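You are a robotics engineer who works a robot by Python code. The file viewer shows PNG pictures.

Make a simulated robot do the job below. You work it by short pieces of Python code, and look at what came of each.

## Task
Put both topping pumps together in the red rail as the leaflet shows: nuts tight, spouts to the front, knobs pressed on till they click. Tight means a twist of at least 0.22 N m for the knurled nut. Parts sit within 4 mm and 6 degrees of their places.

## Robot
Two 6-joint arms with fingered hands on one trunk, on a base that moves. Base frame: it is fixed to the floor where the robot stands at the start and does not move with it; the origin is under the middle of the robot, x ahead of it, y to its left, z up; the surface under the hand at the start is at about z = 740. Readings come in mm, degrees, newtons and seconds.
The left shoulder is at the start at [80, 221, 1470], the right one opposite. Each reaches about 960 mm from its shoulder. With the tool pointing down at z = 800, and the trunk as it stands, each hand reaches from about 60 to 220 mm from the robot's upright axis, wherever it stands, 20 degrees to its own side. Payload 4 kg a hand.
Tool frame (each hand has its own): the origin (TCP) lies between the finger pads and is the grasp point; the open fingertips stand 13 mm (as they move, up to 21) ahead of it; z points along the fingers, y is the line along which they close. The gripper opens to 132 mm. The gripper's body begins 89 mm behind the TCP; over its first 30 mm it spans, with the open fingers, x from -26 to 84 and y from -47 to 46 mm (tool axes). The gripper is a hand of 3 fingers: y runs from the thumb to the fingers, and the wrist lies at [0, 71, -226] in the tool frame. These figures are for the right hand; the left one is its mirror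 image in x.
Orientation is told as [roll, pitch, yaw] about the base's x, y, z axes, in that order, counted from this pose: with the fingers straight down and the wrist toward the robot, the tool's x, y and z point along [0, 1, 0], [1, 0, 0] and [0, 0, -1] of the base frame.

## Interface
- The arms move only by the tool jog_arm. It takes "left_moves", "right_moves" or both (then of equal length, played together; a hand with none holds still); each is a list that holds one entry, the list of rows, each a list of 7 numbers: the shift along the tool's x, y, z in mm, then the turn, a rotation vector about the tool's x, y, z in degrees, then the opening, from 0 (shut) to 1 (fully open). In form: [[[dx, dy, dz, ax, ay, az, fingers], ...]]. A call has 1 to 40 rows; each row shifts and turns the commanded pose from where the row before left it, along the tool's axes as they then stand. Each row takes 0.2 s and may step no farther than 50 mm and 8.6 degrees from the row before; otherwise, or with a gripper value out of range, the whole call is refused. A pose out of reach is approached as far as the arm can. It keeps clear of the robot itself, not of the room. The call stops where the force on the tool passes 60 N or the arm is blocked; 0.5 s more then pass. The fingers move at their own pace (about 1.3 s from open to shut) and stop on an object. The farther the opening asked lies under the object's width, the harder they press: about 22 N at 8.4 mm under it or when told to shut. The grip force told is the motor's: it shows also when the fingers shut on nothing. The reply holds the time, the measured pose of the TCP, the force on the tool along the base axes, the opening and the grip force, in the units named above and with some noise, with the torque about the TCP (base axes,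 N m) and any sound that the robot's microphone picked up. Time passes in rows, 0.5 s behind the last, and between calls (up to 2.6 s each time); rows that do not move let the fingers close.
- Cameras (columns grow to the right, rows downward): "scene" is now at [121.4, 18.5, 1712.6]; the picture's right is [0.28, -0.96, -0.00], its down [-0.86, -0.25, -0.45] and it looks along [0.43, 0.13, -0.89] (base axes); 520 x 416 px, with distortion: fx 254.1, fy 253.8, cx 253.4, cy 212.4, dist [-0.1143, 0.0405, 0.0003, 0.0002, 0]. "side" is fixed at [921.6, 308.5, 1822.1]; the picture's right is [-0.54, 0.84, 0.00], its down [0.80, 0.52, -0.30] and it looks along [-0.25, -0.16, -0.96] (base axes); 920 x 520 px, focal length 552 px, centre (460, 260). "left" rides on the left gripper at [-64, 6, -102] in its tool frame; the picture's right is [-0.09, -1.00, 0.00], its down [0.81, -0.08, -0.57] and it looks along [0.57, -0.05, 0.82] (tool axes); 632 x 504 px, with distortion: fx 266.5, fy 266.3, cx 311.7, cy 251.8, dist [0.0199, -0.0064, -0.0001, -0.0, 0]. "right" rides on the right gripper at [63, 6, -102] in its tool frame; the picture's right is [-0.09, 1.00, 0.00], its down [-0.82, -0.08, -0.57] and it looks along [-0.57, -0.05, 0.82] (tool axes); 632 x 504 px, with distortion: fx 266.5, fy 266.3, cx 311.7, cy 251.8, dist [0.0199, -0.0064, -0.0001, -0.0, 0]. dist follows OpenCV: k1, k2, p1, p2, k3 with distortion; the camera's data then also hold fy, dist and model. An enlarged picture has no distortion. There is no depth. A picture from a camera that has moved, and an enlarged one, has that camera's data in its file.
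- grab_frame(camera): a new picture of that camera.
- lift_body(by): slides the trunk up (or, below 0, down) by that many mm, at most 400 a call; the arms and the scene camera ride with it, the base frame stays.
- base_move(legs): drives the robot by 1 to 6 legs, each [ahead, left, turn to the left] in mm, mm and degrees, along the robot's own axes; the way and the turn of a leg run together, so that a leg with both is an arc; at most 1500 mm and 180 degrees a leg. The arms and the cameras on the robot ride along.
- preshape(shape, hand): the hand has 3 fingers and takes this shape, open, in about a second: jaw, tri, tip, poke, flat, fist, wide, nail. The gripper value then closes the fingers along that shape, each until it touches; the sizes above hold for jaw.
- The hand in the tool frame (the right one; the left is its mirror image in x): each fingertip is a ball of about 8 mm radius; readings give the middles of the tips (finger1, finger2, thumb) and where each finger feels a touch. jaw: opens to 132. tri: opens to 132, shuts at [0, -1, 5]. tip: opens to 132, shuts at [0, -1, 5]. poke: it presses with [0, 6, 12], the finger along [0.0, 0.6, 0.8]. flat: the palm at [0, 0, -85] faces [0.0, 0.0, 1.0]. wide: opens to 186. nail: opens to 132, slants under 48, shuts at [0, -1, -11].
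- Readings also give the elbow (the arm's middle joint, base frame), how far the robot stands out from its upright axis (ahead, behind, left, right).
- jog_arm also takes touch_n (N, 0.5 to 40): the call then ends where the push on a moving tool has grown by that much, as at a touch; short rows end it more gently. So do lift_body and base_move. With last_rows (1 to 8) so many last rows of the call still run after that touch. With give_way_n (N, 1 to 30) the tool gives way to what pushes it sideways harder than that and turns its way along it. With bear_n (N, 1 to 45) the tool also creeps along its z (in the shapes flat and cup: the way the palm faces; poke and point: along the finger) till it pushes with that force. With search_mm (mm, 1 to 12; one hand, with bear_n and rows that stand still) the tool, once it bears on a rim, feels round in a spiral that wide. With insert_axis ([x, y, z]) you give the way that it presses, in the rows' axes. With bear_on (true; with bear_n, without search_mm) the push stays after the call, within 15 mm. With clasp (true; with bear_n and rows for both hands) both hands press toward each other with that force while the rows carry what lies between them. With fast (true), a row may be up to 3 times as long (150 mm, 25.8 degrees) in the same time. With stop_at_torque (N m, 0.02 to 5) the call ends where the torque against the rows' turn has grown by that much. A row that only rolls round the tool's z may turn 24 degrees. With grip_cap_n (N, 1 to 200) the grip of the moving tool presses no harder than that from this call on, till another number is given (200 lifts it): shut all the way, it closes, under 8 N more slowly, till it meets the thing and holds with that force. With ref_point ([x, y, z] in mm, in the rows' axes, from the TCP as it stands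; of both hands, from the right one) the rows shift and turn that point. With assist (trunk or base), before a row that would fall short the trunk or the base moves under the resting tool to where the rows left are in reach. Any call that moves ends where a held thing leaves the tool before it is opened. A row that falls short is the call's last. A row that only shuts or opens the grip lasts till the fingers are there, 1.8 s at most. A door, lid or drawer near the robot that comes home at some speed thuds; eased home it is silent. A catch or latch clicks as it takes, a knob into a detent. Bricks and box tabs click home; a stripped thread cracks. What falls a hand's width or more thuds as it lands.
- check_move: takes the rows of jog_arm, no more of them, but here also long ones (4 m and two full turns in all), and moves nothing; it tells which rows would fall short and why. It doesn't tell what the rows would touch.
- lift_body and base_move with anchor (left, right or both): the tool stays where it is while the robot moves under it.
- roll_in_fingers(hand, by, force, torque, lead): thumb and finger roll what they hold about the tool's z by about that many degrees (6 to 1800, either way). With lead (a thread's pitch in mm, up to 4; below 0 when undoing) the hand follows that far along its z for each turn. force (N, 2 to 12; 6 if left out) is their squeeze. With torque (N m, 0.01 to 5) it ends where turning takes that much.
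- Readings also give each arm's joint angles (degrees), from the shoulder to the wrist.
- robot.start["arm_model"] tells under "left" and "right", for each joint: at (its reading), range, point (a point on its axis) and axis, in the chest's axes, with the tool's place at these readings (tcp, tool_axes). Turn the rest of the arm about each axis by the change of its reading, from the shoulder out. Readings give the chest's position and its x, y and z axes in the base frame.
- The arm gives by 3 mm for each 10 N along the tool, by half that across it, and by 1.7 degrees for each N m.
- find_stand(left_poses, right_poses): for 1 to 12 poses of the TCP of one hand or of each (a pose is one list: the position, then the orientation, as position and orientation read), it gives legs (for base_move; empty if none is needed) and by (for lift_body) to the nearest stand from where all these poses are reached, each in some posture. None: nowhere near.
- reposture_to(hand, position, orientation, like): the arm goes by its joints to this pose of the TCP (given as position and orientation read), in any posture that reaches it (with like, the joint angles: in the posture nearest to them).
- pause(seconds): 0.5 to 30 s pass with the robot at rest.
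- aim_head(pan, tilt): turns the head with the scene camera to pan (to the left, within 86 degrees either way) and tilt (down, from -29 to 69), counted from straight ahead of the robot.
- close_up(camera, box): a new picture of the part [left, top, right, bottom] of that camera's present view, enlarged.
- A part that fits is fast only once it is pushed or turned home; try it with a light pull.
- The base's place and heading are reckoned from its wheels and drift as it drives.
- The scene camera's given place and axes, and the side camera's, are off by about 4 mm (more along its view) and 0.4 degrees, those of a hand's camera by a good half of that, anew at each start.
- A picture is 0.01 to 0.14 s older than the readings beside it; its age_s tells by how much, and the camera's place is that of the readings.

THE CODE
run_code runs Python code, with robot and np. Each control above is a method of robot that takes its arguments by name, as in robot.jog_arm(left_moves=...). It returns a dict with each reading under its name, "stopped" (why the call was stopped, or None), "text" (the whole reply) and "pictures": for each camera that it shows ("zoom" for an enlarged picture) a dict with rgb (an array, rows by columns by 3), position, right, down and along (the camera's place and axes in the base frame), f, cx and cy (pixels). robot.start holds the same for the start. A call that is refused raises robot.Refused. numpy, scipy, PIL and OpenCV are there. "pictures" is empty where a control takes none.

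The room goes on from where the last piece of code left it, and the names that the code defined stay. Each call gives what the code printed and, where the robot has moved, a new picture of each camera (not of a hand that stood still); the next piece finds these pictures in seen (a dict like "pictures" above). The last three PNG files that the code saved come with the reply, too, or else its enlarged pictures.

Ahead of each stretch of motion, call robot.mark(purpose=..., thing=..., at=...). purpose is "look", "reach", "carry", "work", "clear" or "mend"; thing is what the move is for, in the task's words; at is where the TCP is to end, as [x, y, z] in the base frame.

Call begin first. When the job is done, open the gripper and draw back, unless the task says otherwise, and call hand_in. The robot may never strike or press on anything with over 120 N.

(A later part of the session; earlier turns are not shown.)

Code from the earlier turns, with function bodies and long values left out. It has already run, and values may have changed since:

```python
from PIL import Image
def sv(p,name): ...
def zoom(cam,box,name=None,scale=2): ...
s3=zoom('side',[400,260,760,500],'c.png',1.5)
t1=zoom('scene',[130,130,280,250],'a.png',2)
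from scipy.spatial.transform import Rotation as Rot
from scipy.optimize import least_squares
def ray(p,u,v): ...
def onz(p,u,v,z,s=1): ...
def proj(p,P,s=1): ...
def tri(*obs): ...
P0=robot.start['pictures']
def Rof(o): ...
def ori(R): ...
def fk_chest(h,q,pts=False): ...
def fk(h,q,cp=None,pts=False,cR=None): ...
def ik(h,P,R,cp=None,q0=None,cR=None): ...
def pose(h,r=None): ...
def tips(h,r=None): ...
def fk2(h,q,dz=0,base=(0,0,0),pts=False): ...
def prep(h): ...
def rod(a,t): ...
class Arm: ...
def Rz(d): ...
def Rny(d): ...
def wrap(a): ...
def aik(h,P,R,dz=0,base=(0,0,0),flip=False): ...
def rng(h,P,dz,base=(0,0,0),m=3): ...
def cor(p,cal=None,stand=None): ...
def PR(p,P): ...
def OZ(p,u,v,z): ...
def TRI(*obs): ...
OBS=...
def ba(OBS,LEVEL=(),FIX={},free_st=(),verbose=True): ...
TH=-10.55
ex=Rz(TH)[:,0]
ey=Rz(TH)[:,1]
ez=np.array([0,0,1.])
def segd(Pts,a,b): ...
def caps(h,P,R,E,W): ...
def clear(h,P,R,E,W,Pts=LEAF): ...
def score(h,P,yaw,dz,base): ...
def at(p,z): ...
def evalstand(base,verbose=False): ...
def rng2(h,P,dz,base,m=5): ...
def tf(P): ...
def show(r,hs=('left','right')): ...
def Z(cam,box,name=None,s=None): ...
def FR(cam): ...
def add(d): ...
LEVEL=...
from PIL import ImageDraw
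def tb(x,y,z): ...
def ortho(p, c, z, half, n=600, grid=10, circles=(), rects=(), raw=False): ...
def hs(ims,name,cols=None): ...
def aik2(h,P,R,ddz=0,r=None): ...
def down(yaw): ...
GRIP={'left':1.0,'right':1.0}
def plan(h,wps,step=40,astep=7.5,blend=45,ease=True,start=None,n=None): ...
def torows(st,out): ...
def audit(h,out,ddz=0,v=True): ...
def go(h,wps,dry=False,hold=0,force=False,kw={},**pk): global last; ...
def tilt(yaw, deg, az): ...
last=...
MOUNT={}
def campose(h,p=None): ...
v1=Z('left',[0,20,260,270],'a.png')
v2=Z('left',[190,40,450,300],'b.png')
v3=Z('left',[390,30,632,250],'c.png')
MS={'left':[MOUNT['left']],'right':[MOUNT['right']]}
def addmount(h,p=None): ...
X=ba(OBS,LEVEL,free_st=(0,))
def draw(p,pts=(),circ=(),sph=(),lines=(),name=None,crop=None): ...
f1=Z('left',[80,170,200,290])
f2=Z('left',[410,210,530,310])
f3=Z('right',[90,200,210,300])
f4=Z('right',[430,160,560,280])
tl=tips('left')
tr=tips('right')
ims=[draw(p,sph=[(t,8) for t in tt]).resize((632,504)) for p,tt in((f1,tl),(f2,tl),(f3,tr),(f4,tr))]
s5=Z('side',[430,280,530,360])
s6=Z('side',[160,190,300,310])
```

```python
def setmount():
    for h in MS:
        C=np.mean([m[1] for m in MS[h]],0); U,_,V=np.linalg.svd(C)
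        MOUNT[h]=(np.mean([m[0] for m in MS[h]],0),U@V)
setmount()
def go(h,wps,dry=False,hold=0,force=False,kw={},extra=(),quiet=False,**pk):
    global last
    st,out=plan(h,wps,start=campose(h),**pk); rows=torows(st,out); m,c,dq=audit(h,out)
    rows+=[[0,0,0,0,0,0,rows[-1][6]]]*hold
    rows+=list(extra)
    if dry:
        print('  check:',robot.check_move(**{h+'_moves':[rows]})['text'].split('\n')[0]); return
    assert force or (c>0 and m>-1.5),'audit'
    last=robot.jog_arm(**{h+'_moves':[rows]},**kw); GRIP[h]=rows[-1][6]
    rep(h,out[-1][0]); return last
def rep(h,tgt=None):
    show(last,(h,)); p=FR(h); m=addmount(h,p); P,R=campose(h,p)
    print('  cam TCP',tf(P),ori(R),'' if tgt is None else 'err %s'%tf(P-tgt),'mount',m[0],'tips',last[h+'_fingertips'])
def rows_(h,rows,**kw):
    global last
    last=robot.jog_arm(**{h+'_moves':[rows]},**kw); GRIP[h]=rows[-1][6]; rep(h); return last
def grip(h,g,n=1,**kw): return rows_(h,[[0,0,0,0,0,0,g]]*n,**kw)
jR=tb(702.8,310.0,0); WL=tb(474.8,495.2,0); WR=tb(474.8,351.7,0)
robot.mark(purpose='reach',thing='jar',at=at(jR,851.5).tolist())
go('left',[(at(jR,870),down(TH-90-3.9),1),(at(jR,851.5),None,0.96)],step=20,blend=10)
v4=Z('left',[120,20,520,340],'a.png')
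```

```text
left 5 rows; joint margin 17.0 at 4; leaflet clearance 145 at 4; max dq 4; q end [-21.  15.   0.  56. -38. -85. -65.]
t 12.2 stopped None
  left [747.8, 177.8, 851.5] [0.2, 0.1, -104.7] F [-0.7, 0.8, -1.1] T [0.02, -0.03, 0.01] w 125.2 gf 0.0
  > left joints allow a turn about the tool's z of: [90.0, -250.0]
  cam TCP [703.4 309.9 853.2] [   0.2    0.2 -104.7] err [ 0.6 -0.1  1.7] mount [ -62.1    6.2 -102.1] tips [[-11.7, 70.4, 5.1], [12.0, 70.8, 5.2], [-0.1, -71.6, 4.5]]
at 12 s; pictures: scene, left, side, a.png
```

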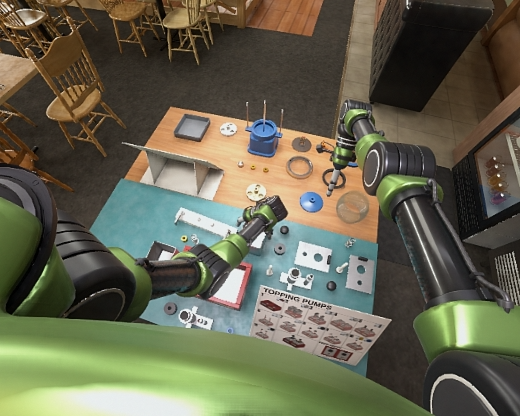

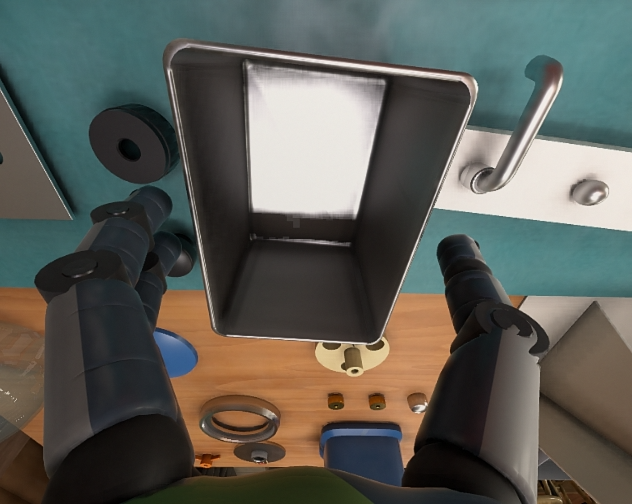

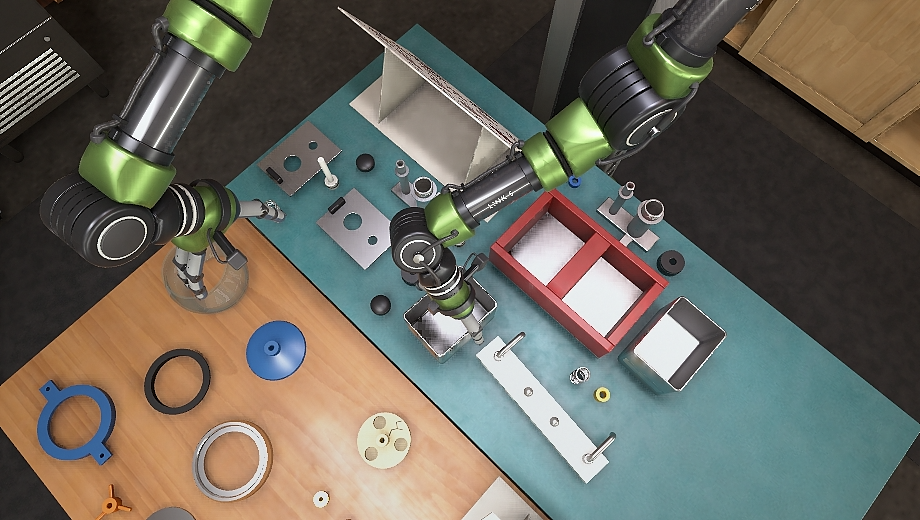

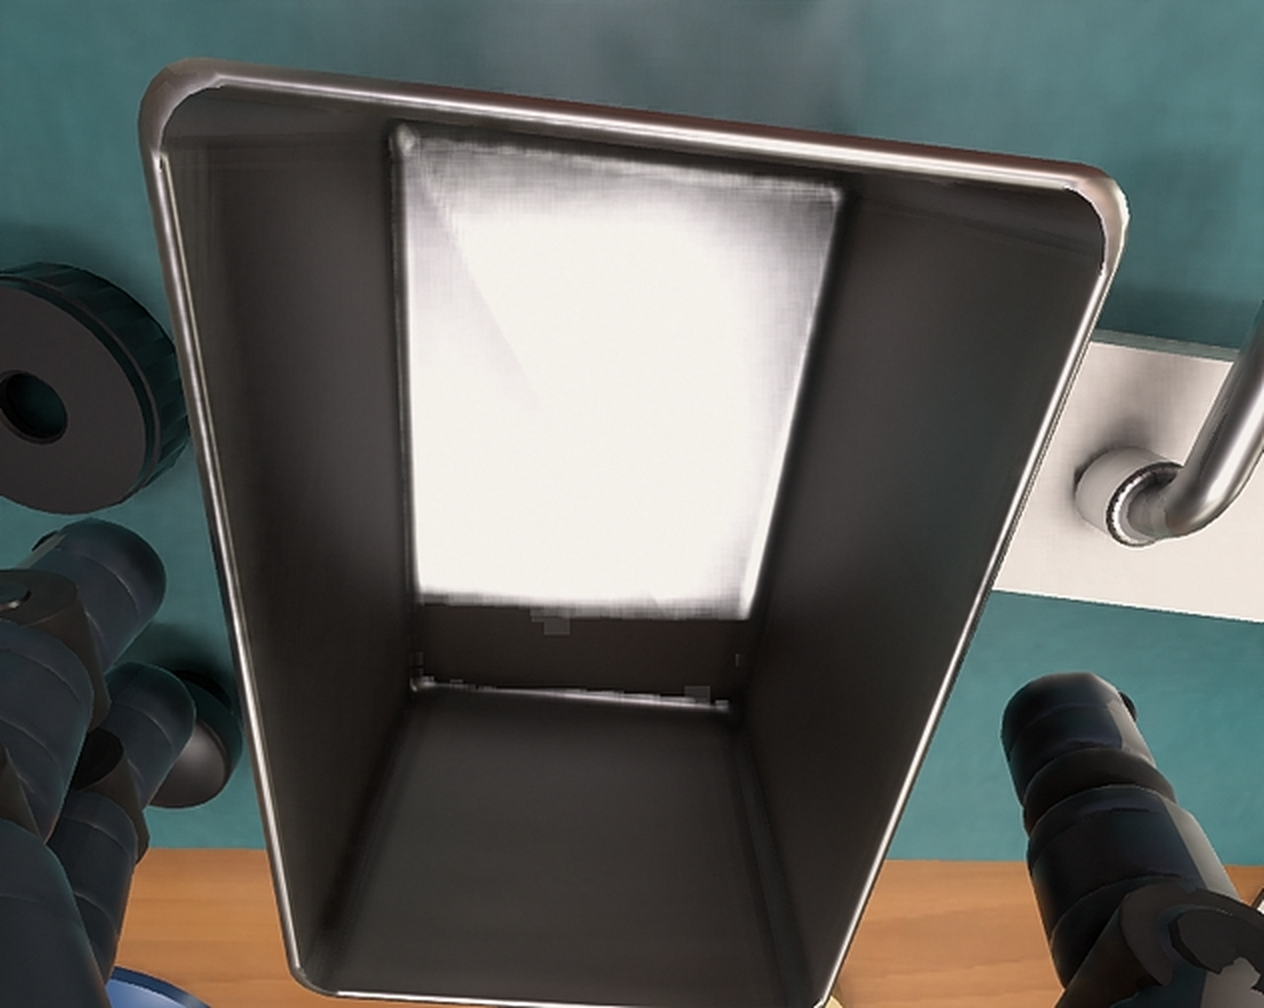

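```python
from scipy.ndimage import map_coordinates, gaussian_filter
def gray(p,sg=0.7): return gaussian_filter(np.asarray(p['rgb']).astype(float).mean(2),sg)
def samp(p,G,Pw):
    uv=proj(cor(p),Pw.reshape(-1,3))
    return map_coordinates(G,[uv[:,1]-.5,uv[:,0]-.5],order=1,cval=np.nan).reshape(Pw.shape[:-1])
def rimfit(p,c,z,ang=0,lx=141,ly=101,w=5):
    G=gray(p); Rr=Rz(ang)[:2,:2]; rows=[];rhs=[]
    for ax,sg in((0,1),(0,-1),(1,1),(1,-1)):
        L=(lx,ly); t=np.linspace(-L[1-ax]/2+12,L[1-ax]/2-12,15); o=np.linspace(-w,w,81)
        loc=np.zeros((15,81,2)); loc[...,ax]=sg*L[ax]/2+o; loc[...,1-ax]=t[:,None]
        xy=loc@Rr.T+np.array(c[:2]); V=samp(p,G,xy[...,:1]*ex+xy[...,1:]*ey+ez*z)
        V=V-gaussian_filter(V,(0,14))
        for ti,v in zip(t,V):
            if np.isnan(v).any() or v.max()<15: continue
            r=np.zeros(5); r[ax]=1; r[2]=(-ti if ax==0 else ti); r[3+ax]=sg/2
            rows.append(r); rhs.append(o[np.argmax(v)])
    A=np.array(rows); b=np.array(rhs)
    s=least_squares(lambda x:np.r_[A@x-b,x[3:]*.05],np.zeros(5),loss='soft_l1',f_scale=.2).x
    return np.array(c[:2])+Rr@s[:2], round(ang+np.degrees(s[2]),2), round(lx+s[3],1), round(ly+s[4],1), len(b)
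for p in (v2,v4,s3,t1): print(p['cam'],rimfit(p,(702.8,310),850.3,-3.9))
for p in (s3,t1): print(p['cam'],rimfit(p,(468.5,646),850.3,-0.8))
```

```text
left (array([703.3, 309.9]), np.float64(-4.35), np.float64(139.5), np.float64(99.9), 60)
left (array([705.5, 310.1]), np.float64(-4.17), np.float64(141.9), np.float64(101.6), 47)
side (array([703.7, 310.7]), np.float64(-4.43), np.float64(140.2), np.float64(100.7), 51)
scene (array([703.6, 310.1]), np.float64(-4.31), np.float64(140.1), np.float64(100.4), 58)
side (array([469.1, 645.8]), np.float64(-1.06), np.float64(140.5), np.float64(100.2), 60)
scene (array([468.7, 644.8]), np.float64(-1.18), np.float64(140.3), np.float64(100.4), 56)
at 12 s; pictures: none, as the robot has not moved
```

```python
go('left',[(tb(704,310,847.7),down(TH-90-4.3),0.96)],extra=[[0,0,0,0,0,0,0.6]])
robot.mark(purpose='carry',thing='jar',at=at(WR,852).tolist())
rows_('left',[[0,0,-5,0,0,0,0.6],[0,0,-10,0,0,0,0.6]]+[[0,0,0,0,0,0,0.6]]*2)
print(last['text'])
```

```text
left 1 rows; joint margin 15.9 at 0; leaflet clearance 145 at 0; max dq 1; q end [-21.  16.   0.  54. -38. -84. -64.]
t 13.6 stopped None
  left [748.0, 176.7, 844.5] [0.3, -0.4, -104.7] F [1.3, -0.1, -0.3] T [-0.03, 0.03, -0.01] w 98.0 gf 22.1
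  > left_touch: [[-13.0, 53.1, 5.0], [11.3, 52.7, 5.2], [-0.2, -50.4, 3.9]]
  > left joints allow a turn about the tool's z of: [90.0, -260.0]
  cam TCP [703.3 310.4 845.9] [   0.3   -0.3 -104.8] err [-0.7  0.4 -1.8] mount [ -62.8    4.5 -101.8] tips [[-12.1, 57.6, 5.2], [11.9, 57.9, 5.0], [0.8, -57.0, 3.8]]
t 14.7 stopped None
  left [749.3, 177.3, 859.6] [0.1, -0.3, -104.7] F [0.7, 0.4, -4.0] T [-0.02, -0.01, 0.03] w 98.0 gf 22.1
  > left_touch: [[-12.1, 52.9, 4.1], [12.0, 53.0, 4.0], [0.0, -50.7, 4.6]]
  > left joints allow a turn about the tool's z of: [90.0, -250.0]
  cam TCP [704.  310.6 862. ] [   0.1   -0.3 -104.7]  mount [ -63.2    5.2 -102.8] tips [[-12.1, 57.6, 5.2], [11.9, 57.9, 5.0], [0.8, -57.0, 3.8]]
t: 14.7
left_position: [749.3, 177.3, 859.6]
left_orientation: [0.1, -0.3, -104.7]
left_force: [0.7, 0.4, -4.0]
left_mean force: [0.13, 0.31, -3.21]
left_torque: [-0.02, -0.01, 0.03]
left_grip_width: 98.0
left_gripper_force: 22.1
left_shape: jaw
left_fingertips: [[-12.1, 57.6, 5.2], [11.9, 57.9, 5.0], [0.8, -57.0, 3.8]]
left_touch: [[-12.1, 52.9, 4.1], [12.0, 53.0, 4.0], [0.0, -50.7, 4.6]]
left_joint angles: [-20.6, 14.3, 0.0, 58.4, -38.0, -86.5, -66.3]
left_elbow: [458.5, 272.5, 1226.4]
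right_position: [881.6, -90.8, 1086.5]
right_orientation: [0.2, -2.2, -10.3]
right_force: [-0.5, -0.6, 0.1]
right_mean force: [-0.18, 0.15, 0.01]
right_torque: [0.05, 0.01, 0.0]
right_grip_width: 132.0
right_gripper_force: 0.1
right_shape: jaw
right_fingertips: [[12.1, 74.8, 4.7], [-12.7, 73.8, 4.6], [0.0, -74.9, 4.5]]
right_joint angles: [-9.8, 66.0, 0.0, 5.6, 6.5, -108.6, 9.6]
right_elbow: [626.2, -97.2, 1462.6]
left joints allow a turn about the tool's z of: [90.0, -250.0]
trunk travel left (down, up): [-833.0, 7.0]
robot x, y, heading: [224.5, 135.5, -10.5]
stands out: [805.0, 290.0, 313.0, 303.0]
chest position: [234.4, 135.9, 1580.2]
chest axes: [[0.9832, -0.1823, -0.0037], [0.1823, 0.9832, -0.0001], [0.0036, -0.0005, 1.0]]
head pan, tilt: [16.1, 62.5]
at 15 s; pictures: scene, left, side
```

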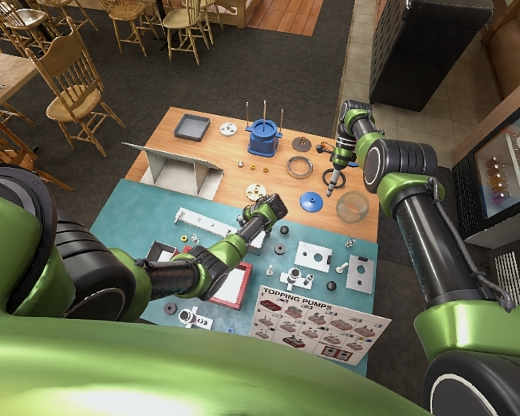

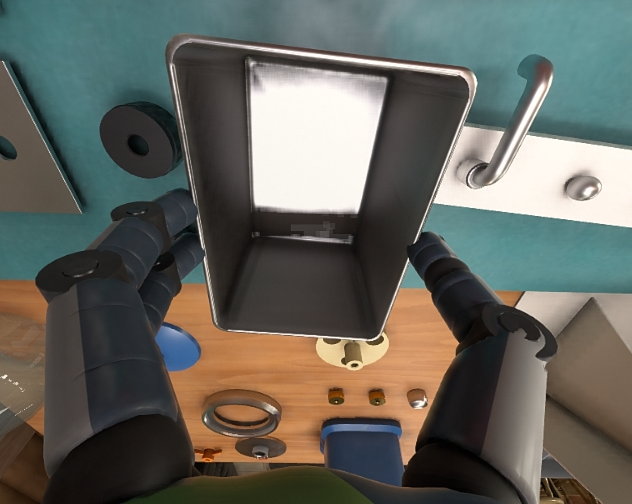

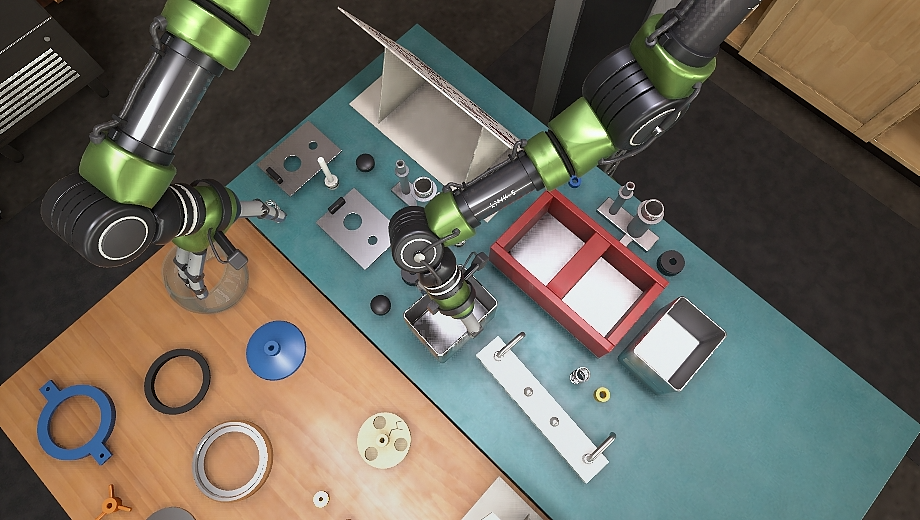

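```python
setmount()
go('left',[(at(jR,965)-15*ex,None),(at(WR,965)+10*ex,down(TH-89.9)),(at(WR,946),None)],blend=35,step=35)
v5=Z('left',[120,0,520,340],'a.png'); s7=Z('side',[490,170,640,300],'b.png'); u4=Z('scene',[170,245,270,325],'c.png')
```

```text
left 11 rows; joint margin 5.4 at 8; leaflet clearance 82 at 10; max dq 9; q end [ -31.  -24.    0.  112.  -35. -108.  -64.]
t 17.5 stopped None
  left [533.4, 259.5, 946.7] [-0.2, 0.0, -100.5] F [-0.8, 0.4, -1.5] T [-0.11, -0.06, -0.02] w 98.0 gf 22.3
  > left_touch: [[-12.2, 52.9, 4.3], [12.0, 51.8, 5.3], [0.1, -50.7, 3.4]]
  > left joints allow a turn about the tool's z of: [100.0, -10.0]
  cam TCP [475.9 351.2 946.4] [   0.     0.1 -100.5] err [ 1.1 -0.5  0.4] mount [ -64.2    6.6 -101. ] tips [[-12.1, 57.6, 5.2], [11.9, 57.9, 5.0], [0.8, -57.0, 3.8]]
at 17 s; pictures: scene, left, side, a.png, b.png, c.png
```

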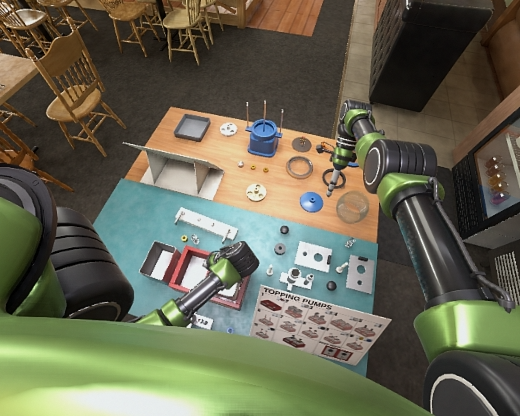

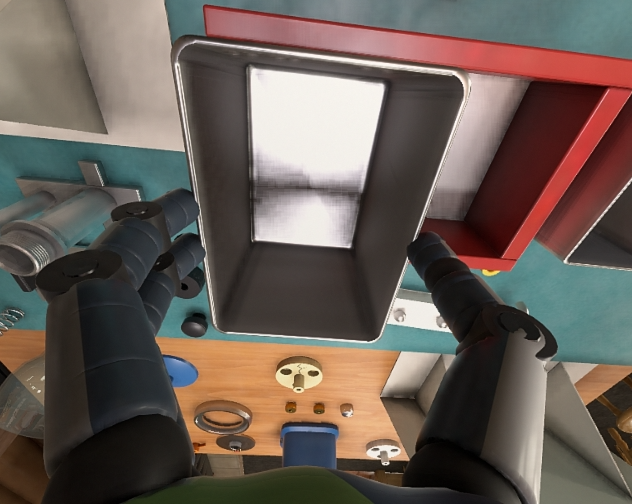

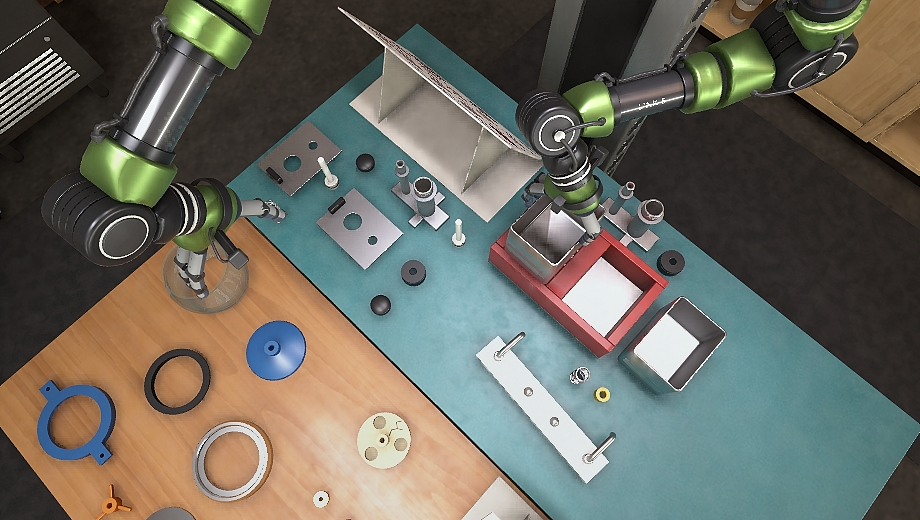

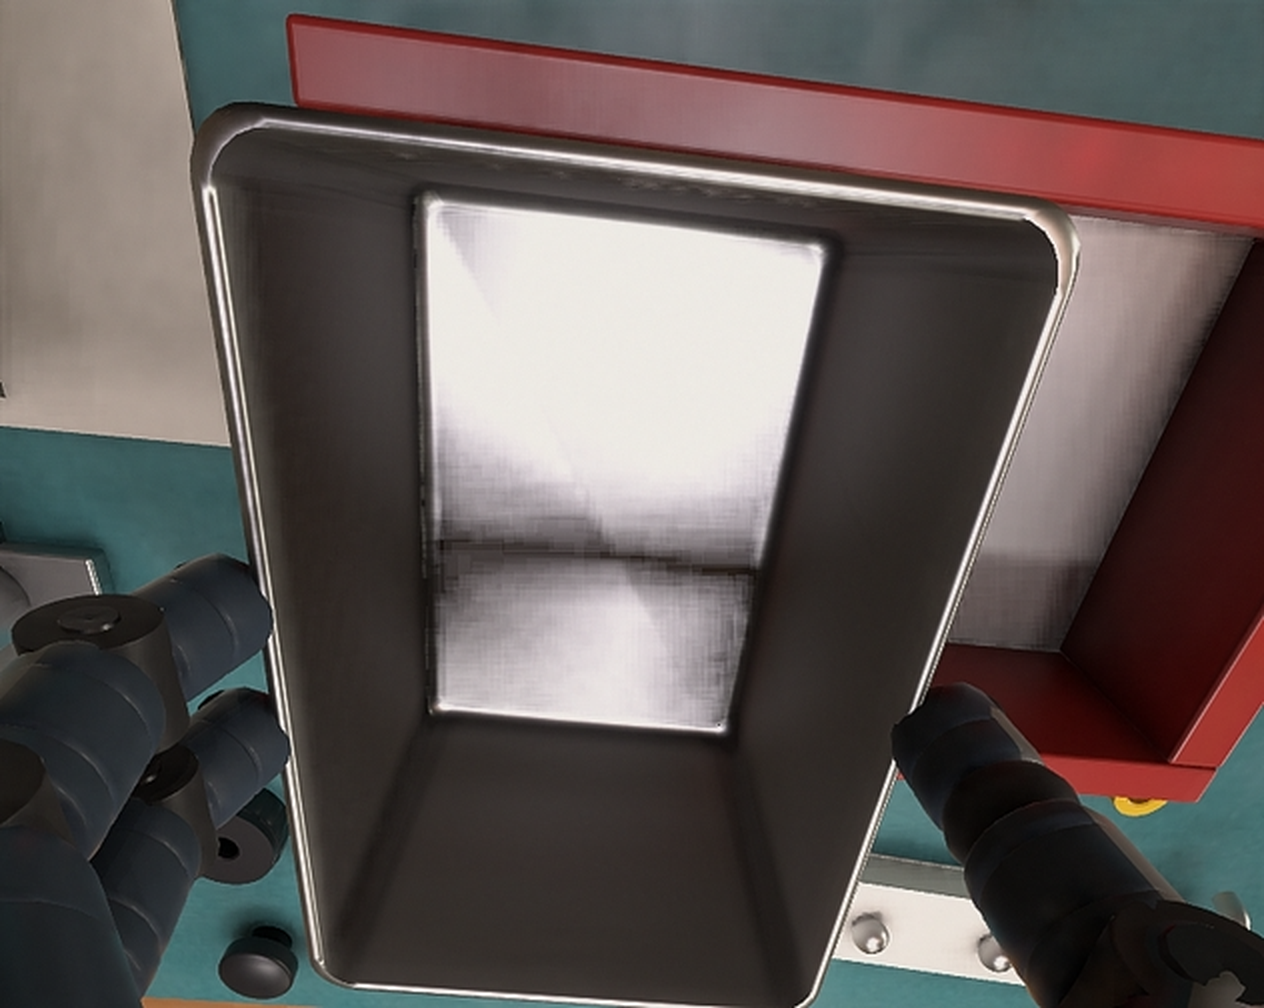

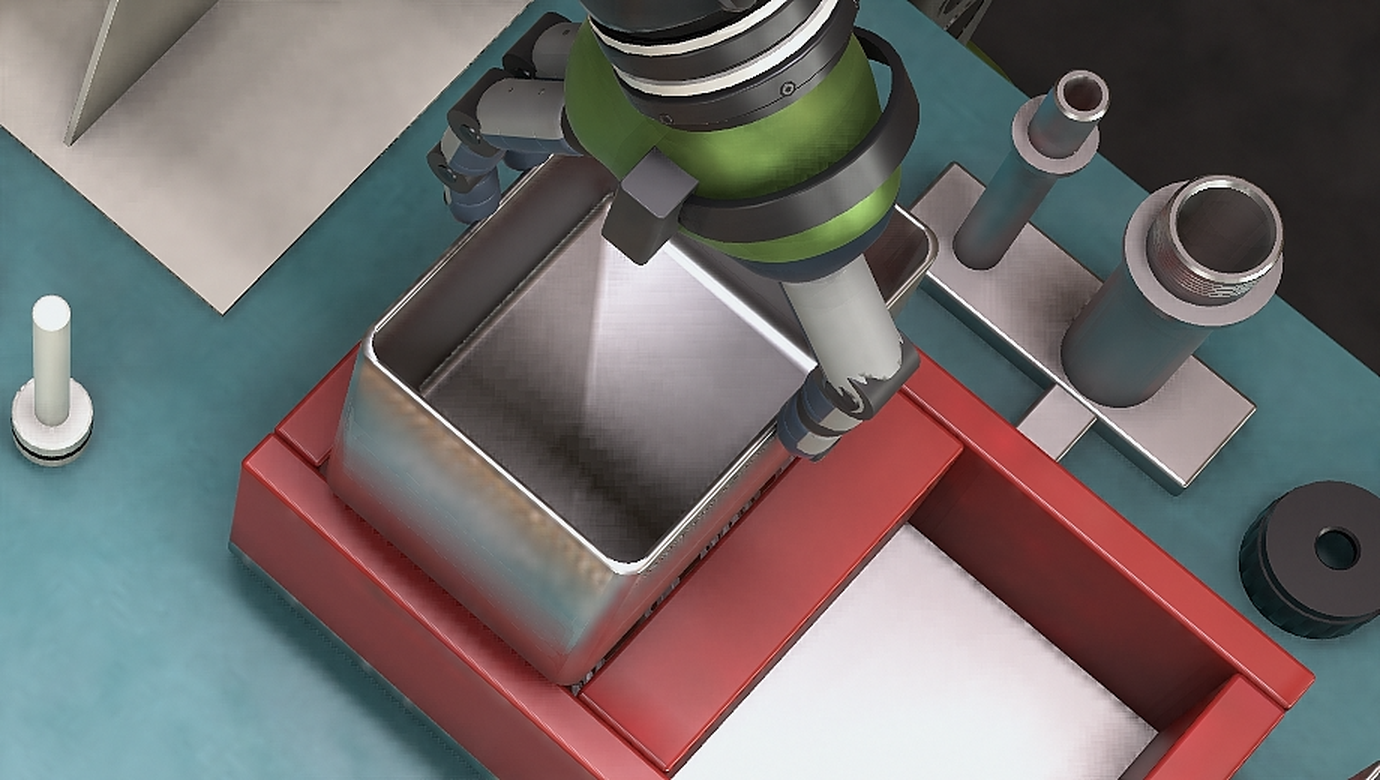

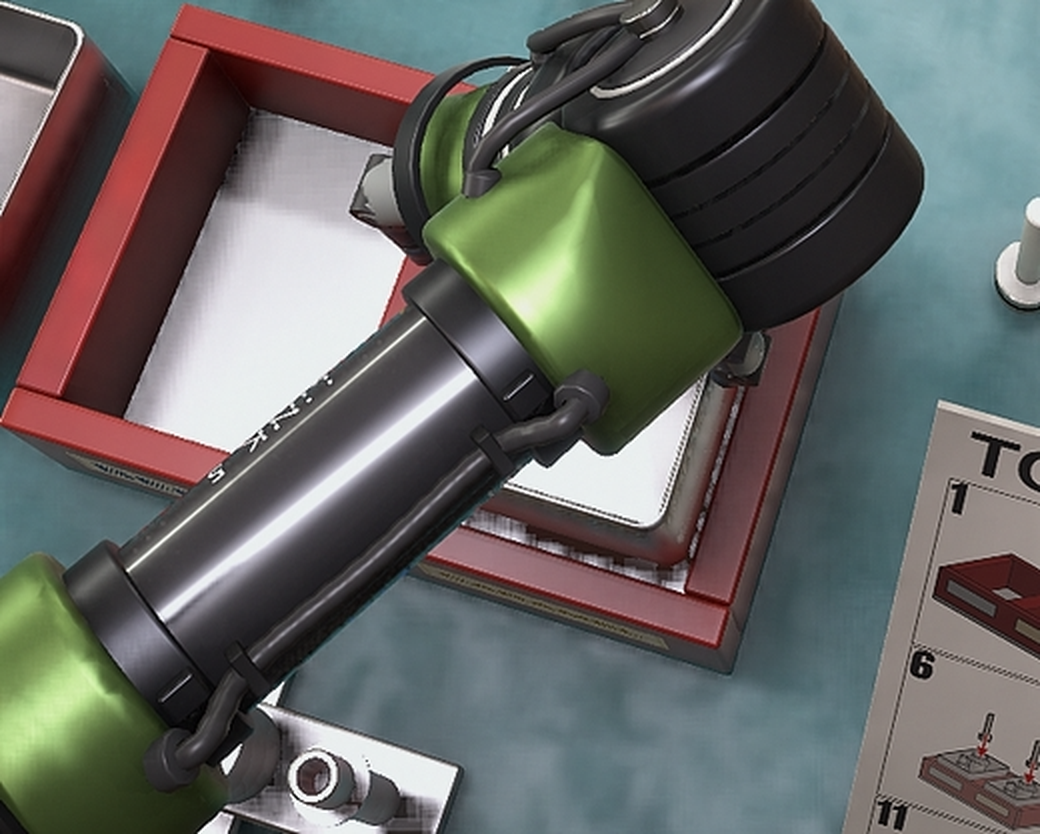

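```python
print(rimfit(v5,(476,351),950,0), rimfit(s7,(476,351),950,0))
print('floor corners v4',[tf(OZ(v4,u,v,747)) for u,v in((402,138),(840,190),(733,712),(415,686))])
print('floor corners v5',[tf(OZ(v5,u,v,847)) for u,v in((429,203),(824,246),(722,727),(436,707))])
print('rail in v5',[tf(OZ(v5,u,v,834.3)) for u,v in((289,15),(1198,800),(1168,762))],tf(X['railFR']),tf(X['railBL']))
hs([ortho(s7,(475,352),845,90,grid=20,rects=[(475,351.7,141,101,0)]),ortho(u4,(475,352),845,90,grid=20,rects=[(475,351.7,141,101,0)]),
    ortho(s7,(475,352),834.6,90,grid=20,rects=[(474.8,351.7,148,108,0)]),ortho(u4,(475,352),834.6,90,grid=20,rects=[(474.8,351.7,148,108,0)])],'a.png',2)
```

```text
(array([476.7, 350.6]), np.float64(-0.07), np.float64(141.0), np.float64(93.1), 45) (array([478.1, 352.4]), np.float64(-0.2), np.float64(139.5), np.float64(99.2), 46)
floor corners v4 [array([637. , 269.5, 747. ]), array([643.8, 359.5, 747. ]), array([775.1, 351.5, 747. ]), array([767.9, 258.1, 747. ])]
floor corners v5 [array([414.8, 309.3, 847. ]), array([414.4, 393.9, 847. ]), array([539.9, 394.1, 847. ]), array([540.8, 307.3, 847. ])]
rail in v5 [array([386.4, 280. , 834.3]), array([562.9, 567.5, 834.3]), array([548.2, 548.9, 834.3])] [387.5 278.2 834.3] [562.2 566.7 834.2]
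at 17 s; pictures: a.png
```

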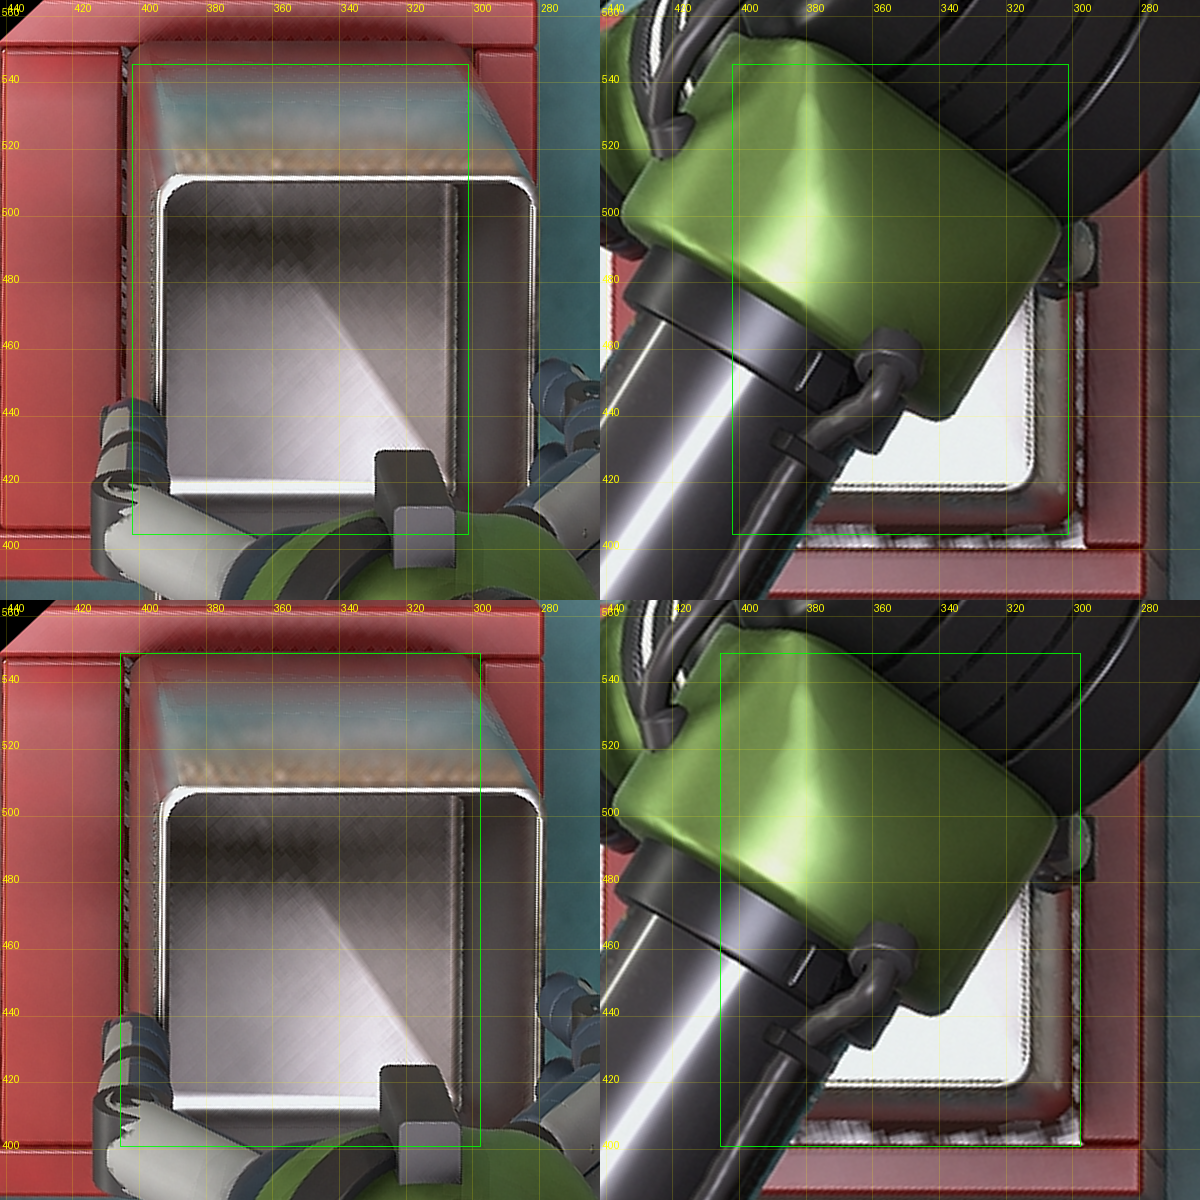

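```python
go('left',[(tb(472.4,350.6,940),None),(tb(472.4,350.6,846),None)],step=12,blend=3,kw=dict(touch_n=6))
```

```text
left 11 rows; joint margin 7.3 at 0; leaflet clearance 29 at 10; max dq 2; q end [-32. -20.   0.  92. -33. -95. -54.]
t 18.8 stopped stopped in row 3 (left hand): the force on the tool changed by as much as was asked; the commanded pose now lies on the row's line, as far along as the tool got
  left [530.6, 259.7, 938.9] [0.1, 0.1, -100.4] F [0.6, -0.5, -2.8] T [0.01, -0.07, -0.01] w 97.6 gf 21.6
  > left_touch: [[-12.0, 52.7, 5.5], [12.0, 53.0, 5.0], [0.3, -50.6, 3.6]]
  > left joints allow a turn about the tool's z of: [100.0, -10.0]
  > stopped in row 3 (left hand): the force on the tool changed by as much as was asked; the commanded pose now lies on the row's line, as far along as the tool got
  cam TCP [470.9 351.6 939. ] [   0.2   -0.1 -100.5] err [-1.5  1.  93. ] mount [ -66.1    5.3 -101.5] tips [[-12.1, 57.6, 5.2], [11.9, 57.9, 5.0], [0.8, -57.0, 3.8]]
at 19 s; pictures: scene, left, side
```

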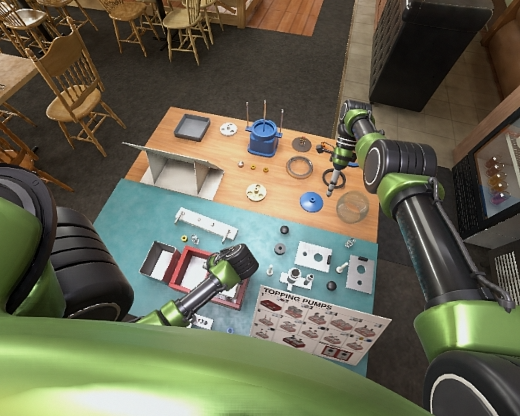

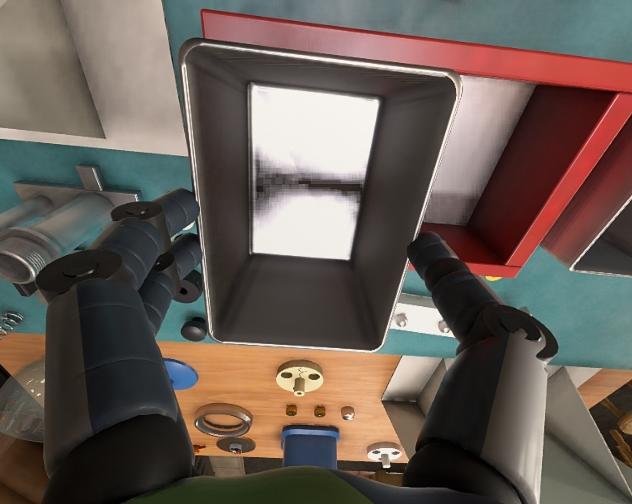

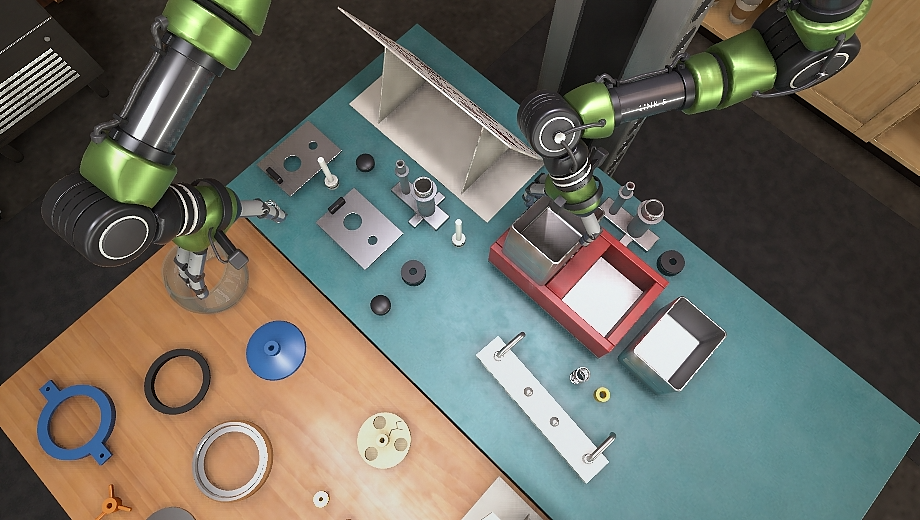

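```python
v6=Z('left',[120,0,520,360],'a.png'); s8=Z('side',[490,190,610,300],'b.png'); u5=Z('scene',[195,265,255,315],'c.png')
```

```text
at 19 s; pictures: a.png, b.png, c.png
```

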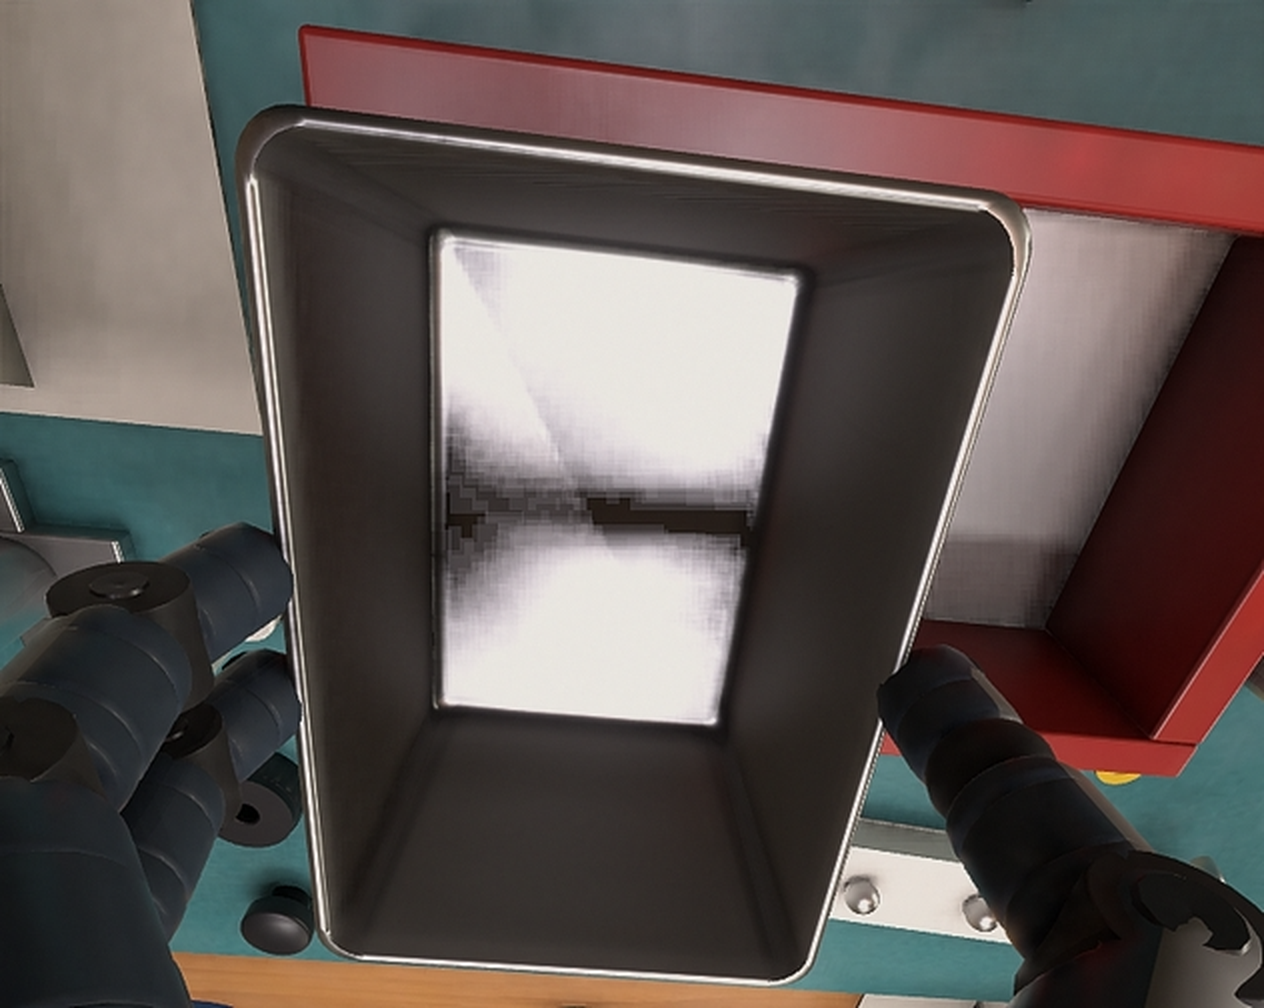

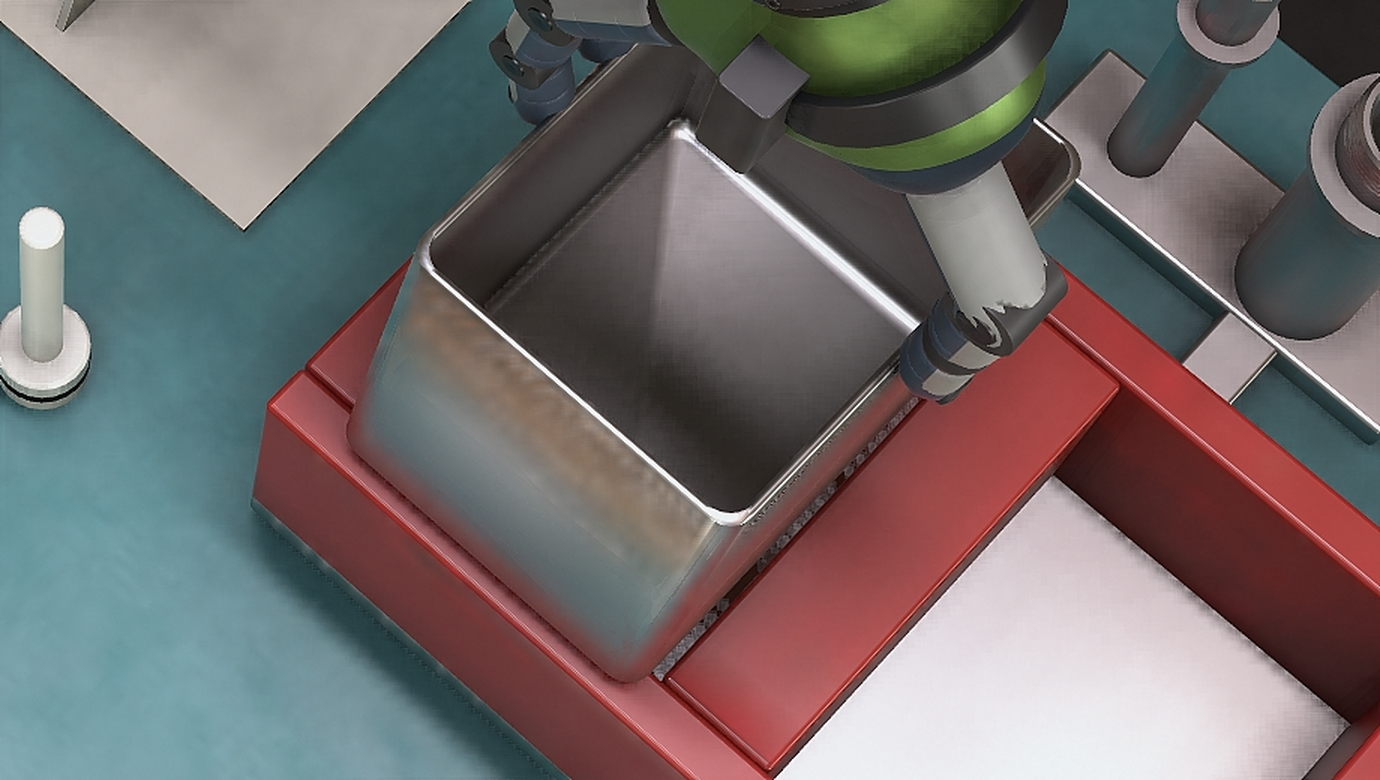

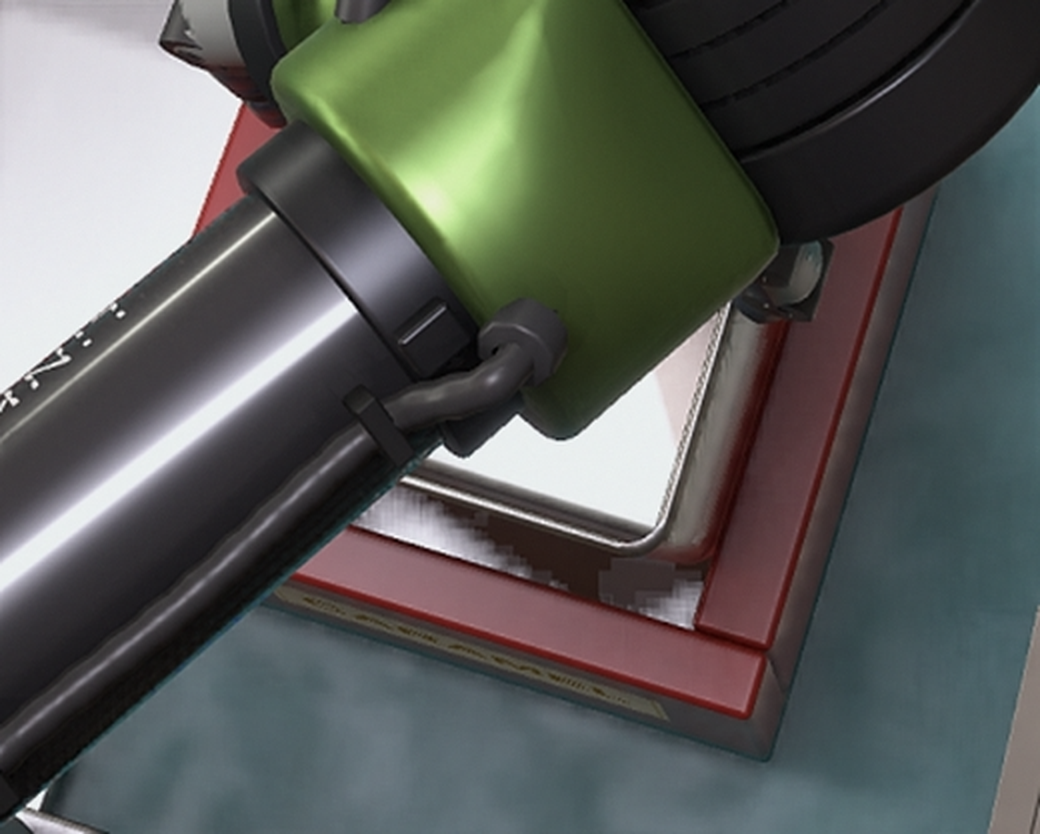

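```python
TB=Rz(TH)
def fitpose(ptobs,lineobs,c0,r0=(0,0,0),prior=None):
    # ptobs: (pic,model point,u,v); lineobs: (pic,A,B,u,v); pose in table axes
    cs={id(o[0]):cor(o[0]) for o in list(ptobs)+list(lineobs)}
    def W(x,M): return (np.atleast_2d(M)@Rot.from_rotvec(np.radians(x[3:])).as_matrix().T+x[:3])@TB.T
    def f(x):
        r=[]
        for p,M,u,v in ptobs:
            o,d=ray(cs[id(p)],u/p['s'],v/p['s']); r+=list(np.cross(W(x,M)[0]-o,d))
        for p,A,B,u,v in lineobs:
            o,d=ray(cs[id(p)],u/p['s'],v/p['s']); a,b=W(x,[A,B]); n=np.cross(b-a,d); r.append((a-o)@n/np.linalg.norm(n))
        if prior is not None: r+=list((x-np.r_[c0,r0])/prior)
        return np.array(r)
    s=least_squares(f,np.r_[c0,r0].astype(float)); return s.x,np.sqrt(np.mean(s.fun**2)),lambda M:W(s.x,M)@TB
a,b=70.1,50.2
FRONT=([-a,-b,0],[-a,b,0]); REAR=([a,-b,0],[a,b,0]); LEFT=([-a,b,0],[a,b,0]); RIGHT=([-a,-b,0],[a,-b,0])
fa,fb,fz=65.7,45.8,-103.3
def jarobs(p,fl,fr,re,le,ri):
    pts=[(p,M,*uv) for M,uv in zip(([-fa,-fb,fz],[-fa,fb,fz],[fa,fb,fz],[fa,-fb,fz]),fl)]
    ln=[(p,*L,*uv) for L,uvs in((FRONT,fr),(REAR,re),(LEFT,le),(RIGHT,ri)) for uv in uvs]
    return pts,ln
o4=jarobs(v4,[(402,138),(840,190),(733,712),(415,686)],[(300,89),(1000,176)],[(340,993)],[(1090,318),(860,920)],[(172,230),(280,880)])
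o5=jarobs(v5,[(426,200),(827,244),(725,730),(433,710)],[(300,124),(1000,207)],[(380,987)],[(1050,330),(845,900)],[(215,240),(308,900)])
o6=jarobs(v6,[(441,236),(800,279),(716,724),(437,708)],[(330,125),(950,203)],[(380,958),(740,978)],[(1000,320),(825,900)],[(255,240),(321,900)])
for o,c in((o4,(704,310,850)),(o5,(476,351,950)),(o6,(472,351,943))):
    x,e,Wf=fitpose(*o,c); print(x,round(e,2),'foot centre',Wf([0,0,-106]))
print(Wf([[-71,-51,-106],[-71,51,-106],[71,51,-106],[71,-51,-106]]))
x,e,Wf=fitpose(o6[0],o6[1]+[(s8,*REAR,460,290),(s8,*REAR,690,492),(s8,*LEFT,775,488),(s8,*LEFT,880,380),(u5,*FRONT,430,487),(u5,*FRONT,600,543),(u5,*RIGHT,722,330),(u5,*RIGHT,668,510)],(472,351,943)); print(x,e)
print(Wf([[-71,-51,-106],[-71,51,-106],[71,51,-106],[71,-51,-106]]))
print('rail in v6',[tf(OZ(v6,u,v,834.3)) for u,v in((302,27),(1179,776),(1151,738))])
```

```text
[704.8 310.5 851.2  -0.3  -0.4  -4.3] 0.49 foot centre [[705.5 309.8 745.2]]
[476.  351.2 941.9   0.1  -2.2  -0.2] 0.36 foot centre [[480.  351.3 836. ]]
[471.1 351.4 934.8  -0.3  -7.8  -0.3] 0.42 foot centre [[485.5 350.8 829.8]]
[[414.9 300.2 820.4]
 [415.4 402.2 819.9]
 [556.1 401.5 839.1]
 [555.5 299.5 839.6]]
[471.9 351.1 934.9  -0.1  -7.4  -0.2] 0.5784393519493622
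[[415.  300.1 820.7]
 [415.4 402.1 820.6]
 [556.2 401.6 838.9]
 [555.8 299.6 839. ]]
rail in v6 [array([384.6, 280.9, 834.3]), array([561.2, 569.1, 834.3]), array([545.5, 550.1, 834.3])]
at 19 s; pictures: none, as the robot has not moved
```

```python
def retarget(h,x,xd,H=None):
    P,R=campose(h) if H is None else H
    Rc=TB@Rot.from_rotvec(np.radians(x[3:])).as_matrix(); Rd=TB@Rot.from_rotvec(np.radians(xd[3:])).as_matrix()
    D=Rd@Rc.T
    return TB@np.array(xd[:3],float)+D@(P-TB@np.array(x[:3],float)),D@R
xj=np.array([471.5,351.2,934.9,-0.2,-7.6,-0.25])
robot.mark(purpose='mend',thing='jar',at=tb(475,352,952).tolist())
w1=retarget('left',xj,[471,351.5,946,0,-6,0]); w2=retarget('left',xj,[474.3,351.8,947,0,0,0])
go('left',[w1,w2],step=8,astep=3,blend=3)
v7=Z('left',[120,0,520,360],'a.png'); s9=Z('side',[490,190,610,300],'b.png'); u6=Z('scene',[195,265,255,315],'c.png')
```

```text
left 5 rows; joint margin 2.1 at 4; leaflet clearance 81 at 0; max dq 3; q end [ -28.  -20.    0.  110.  -35. -113.  -71.]
t 20.3 stopped None
  left [532.7, 260.0, 949.9] [-7.8, 0.4, -100.2] F [0.3, 0.4, -3.2] T [0.03, 0.02, -0.02] w 97.6 gf 22.2
  > left_touch: [[-11.7, 53.4, 5.3], [12.1, 52.9, 4.3], [0.3, -51.3, 3.6]]
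  > left joints allow a turn about the tool's z of: [90.0, 0.0]
  cam TCP [475.  352.3 950.9] [  -7.7    0.2 -100.1] err [ 0.7  0.1 -0.2] mount [ -64.3    5.4 -102.3] tips [[-12.1, 57.6, 5.2], [11.9, 57.9, 5.0], [0.8, -57.0, 3.8]]
at 20 s; pictures: scene, left, side, a.png, b.png, c.png
```

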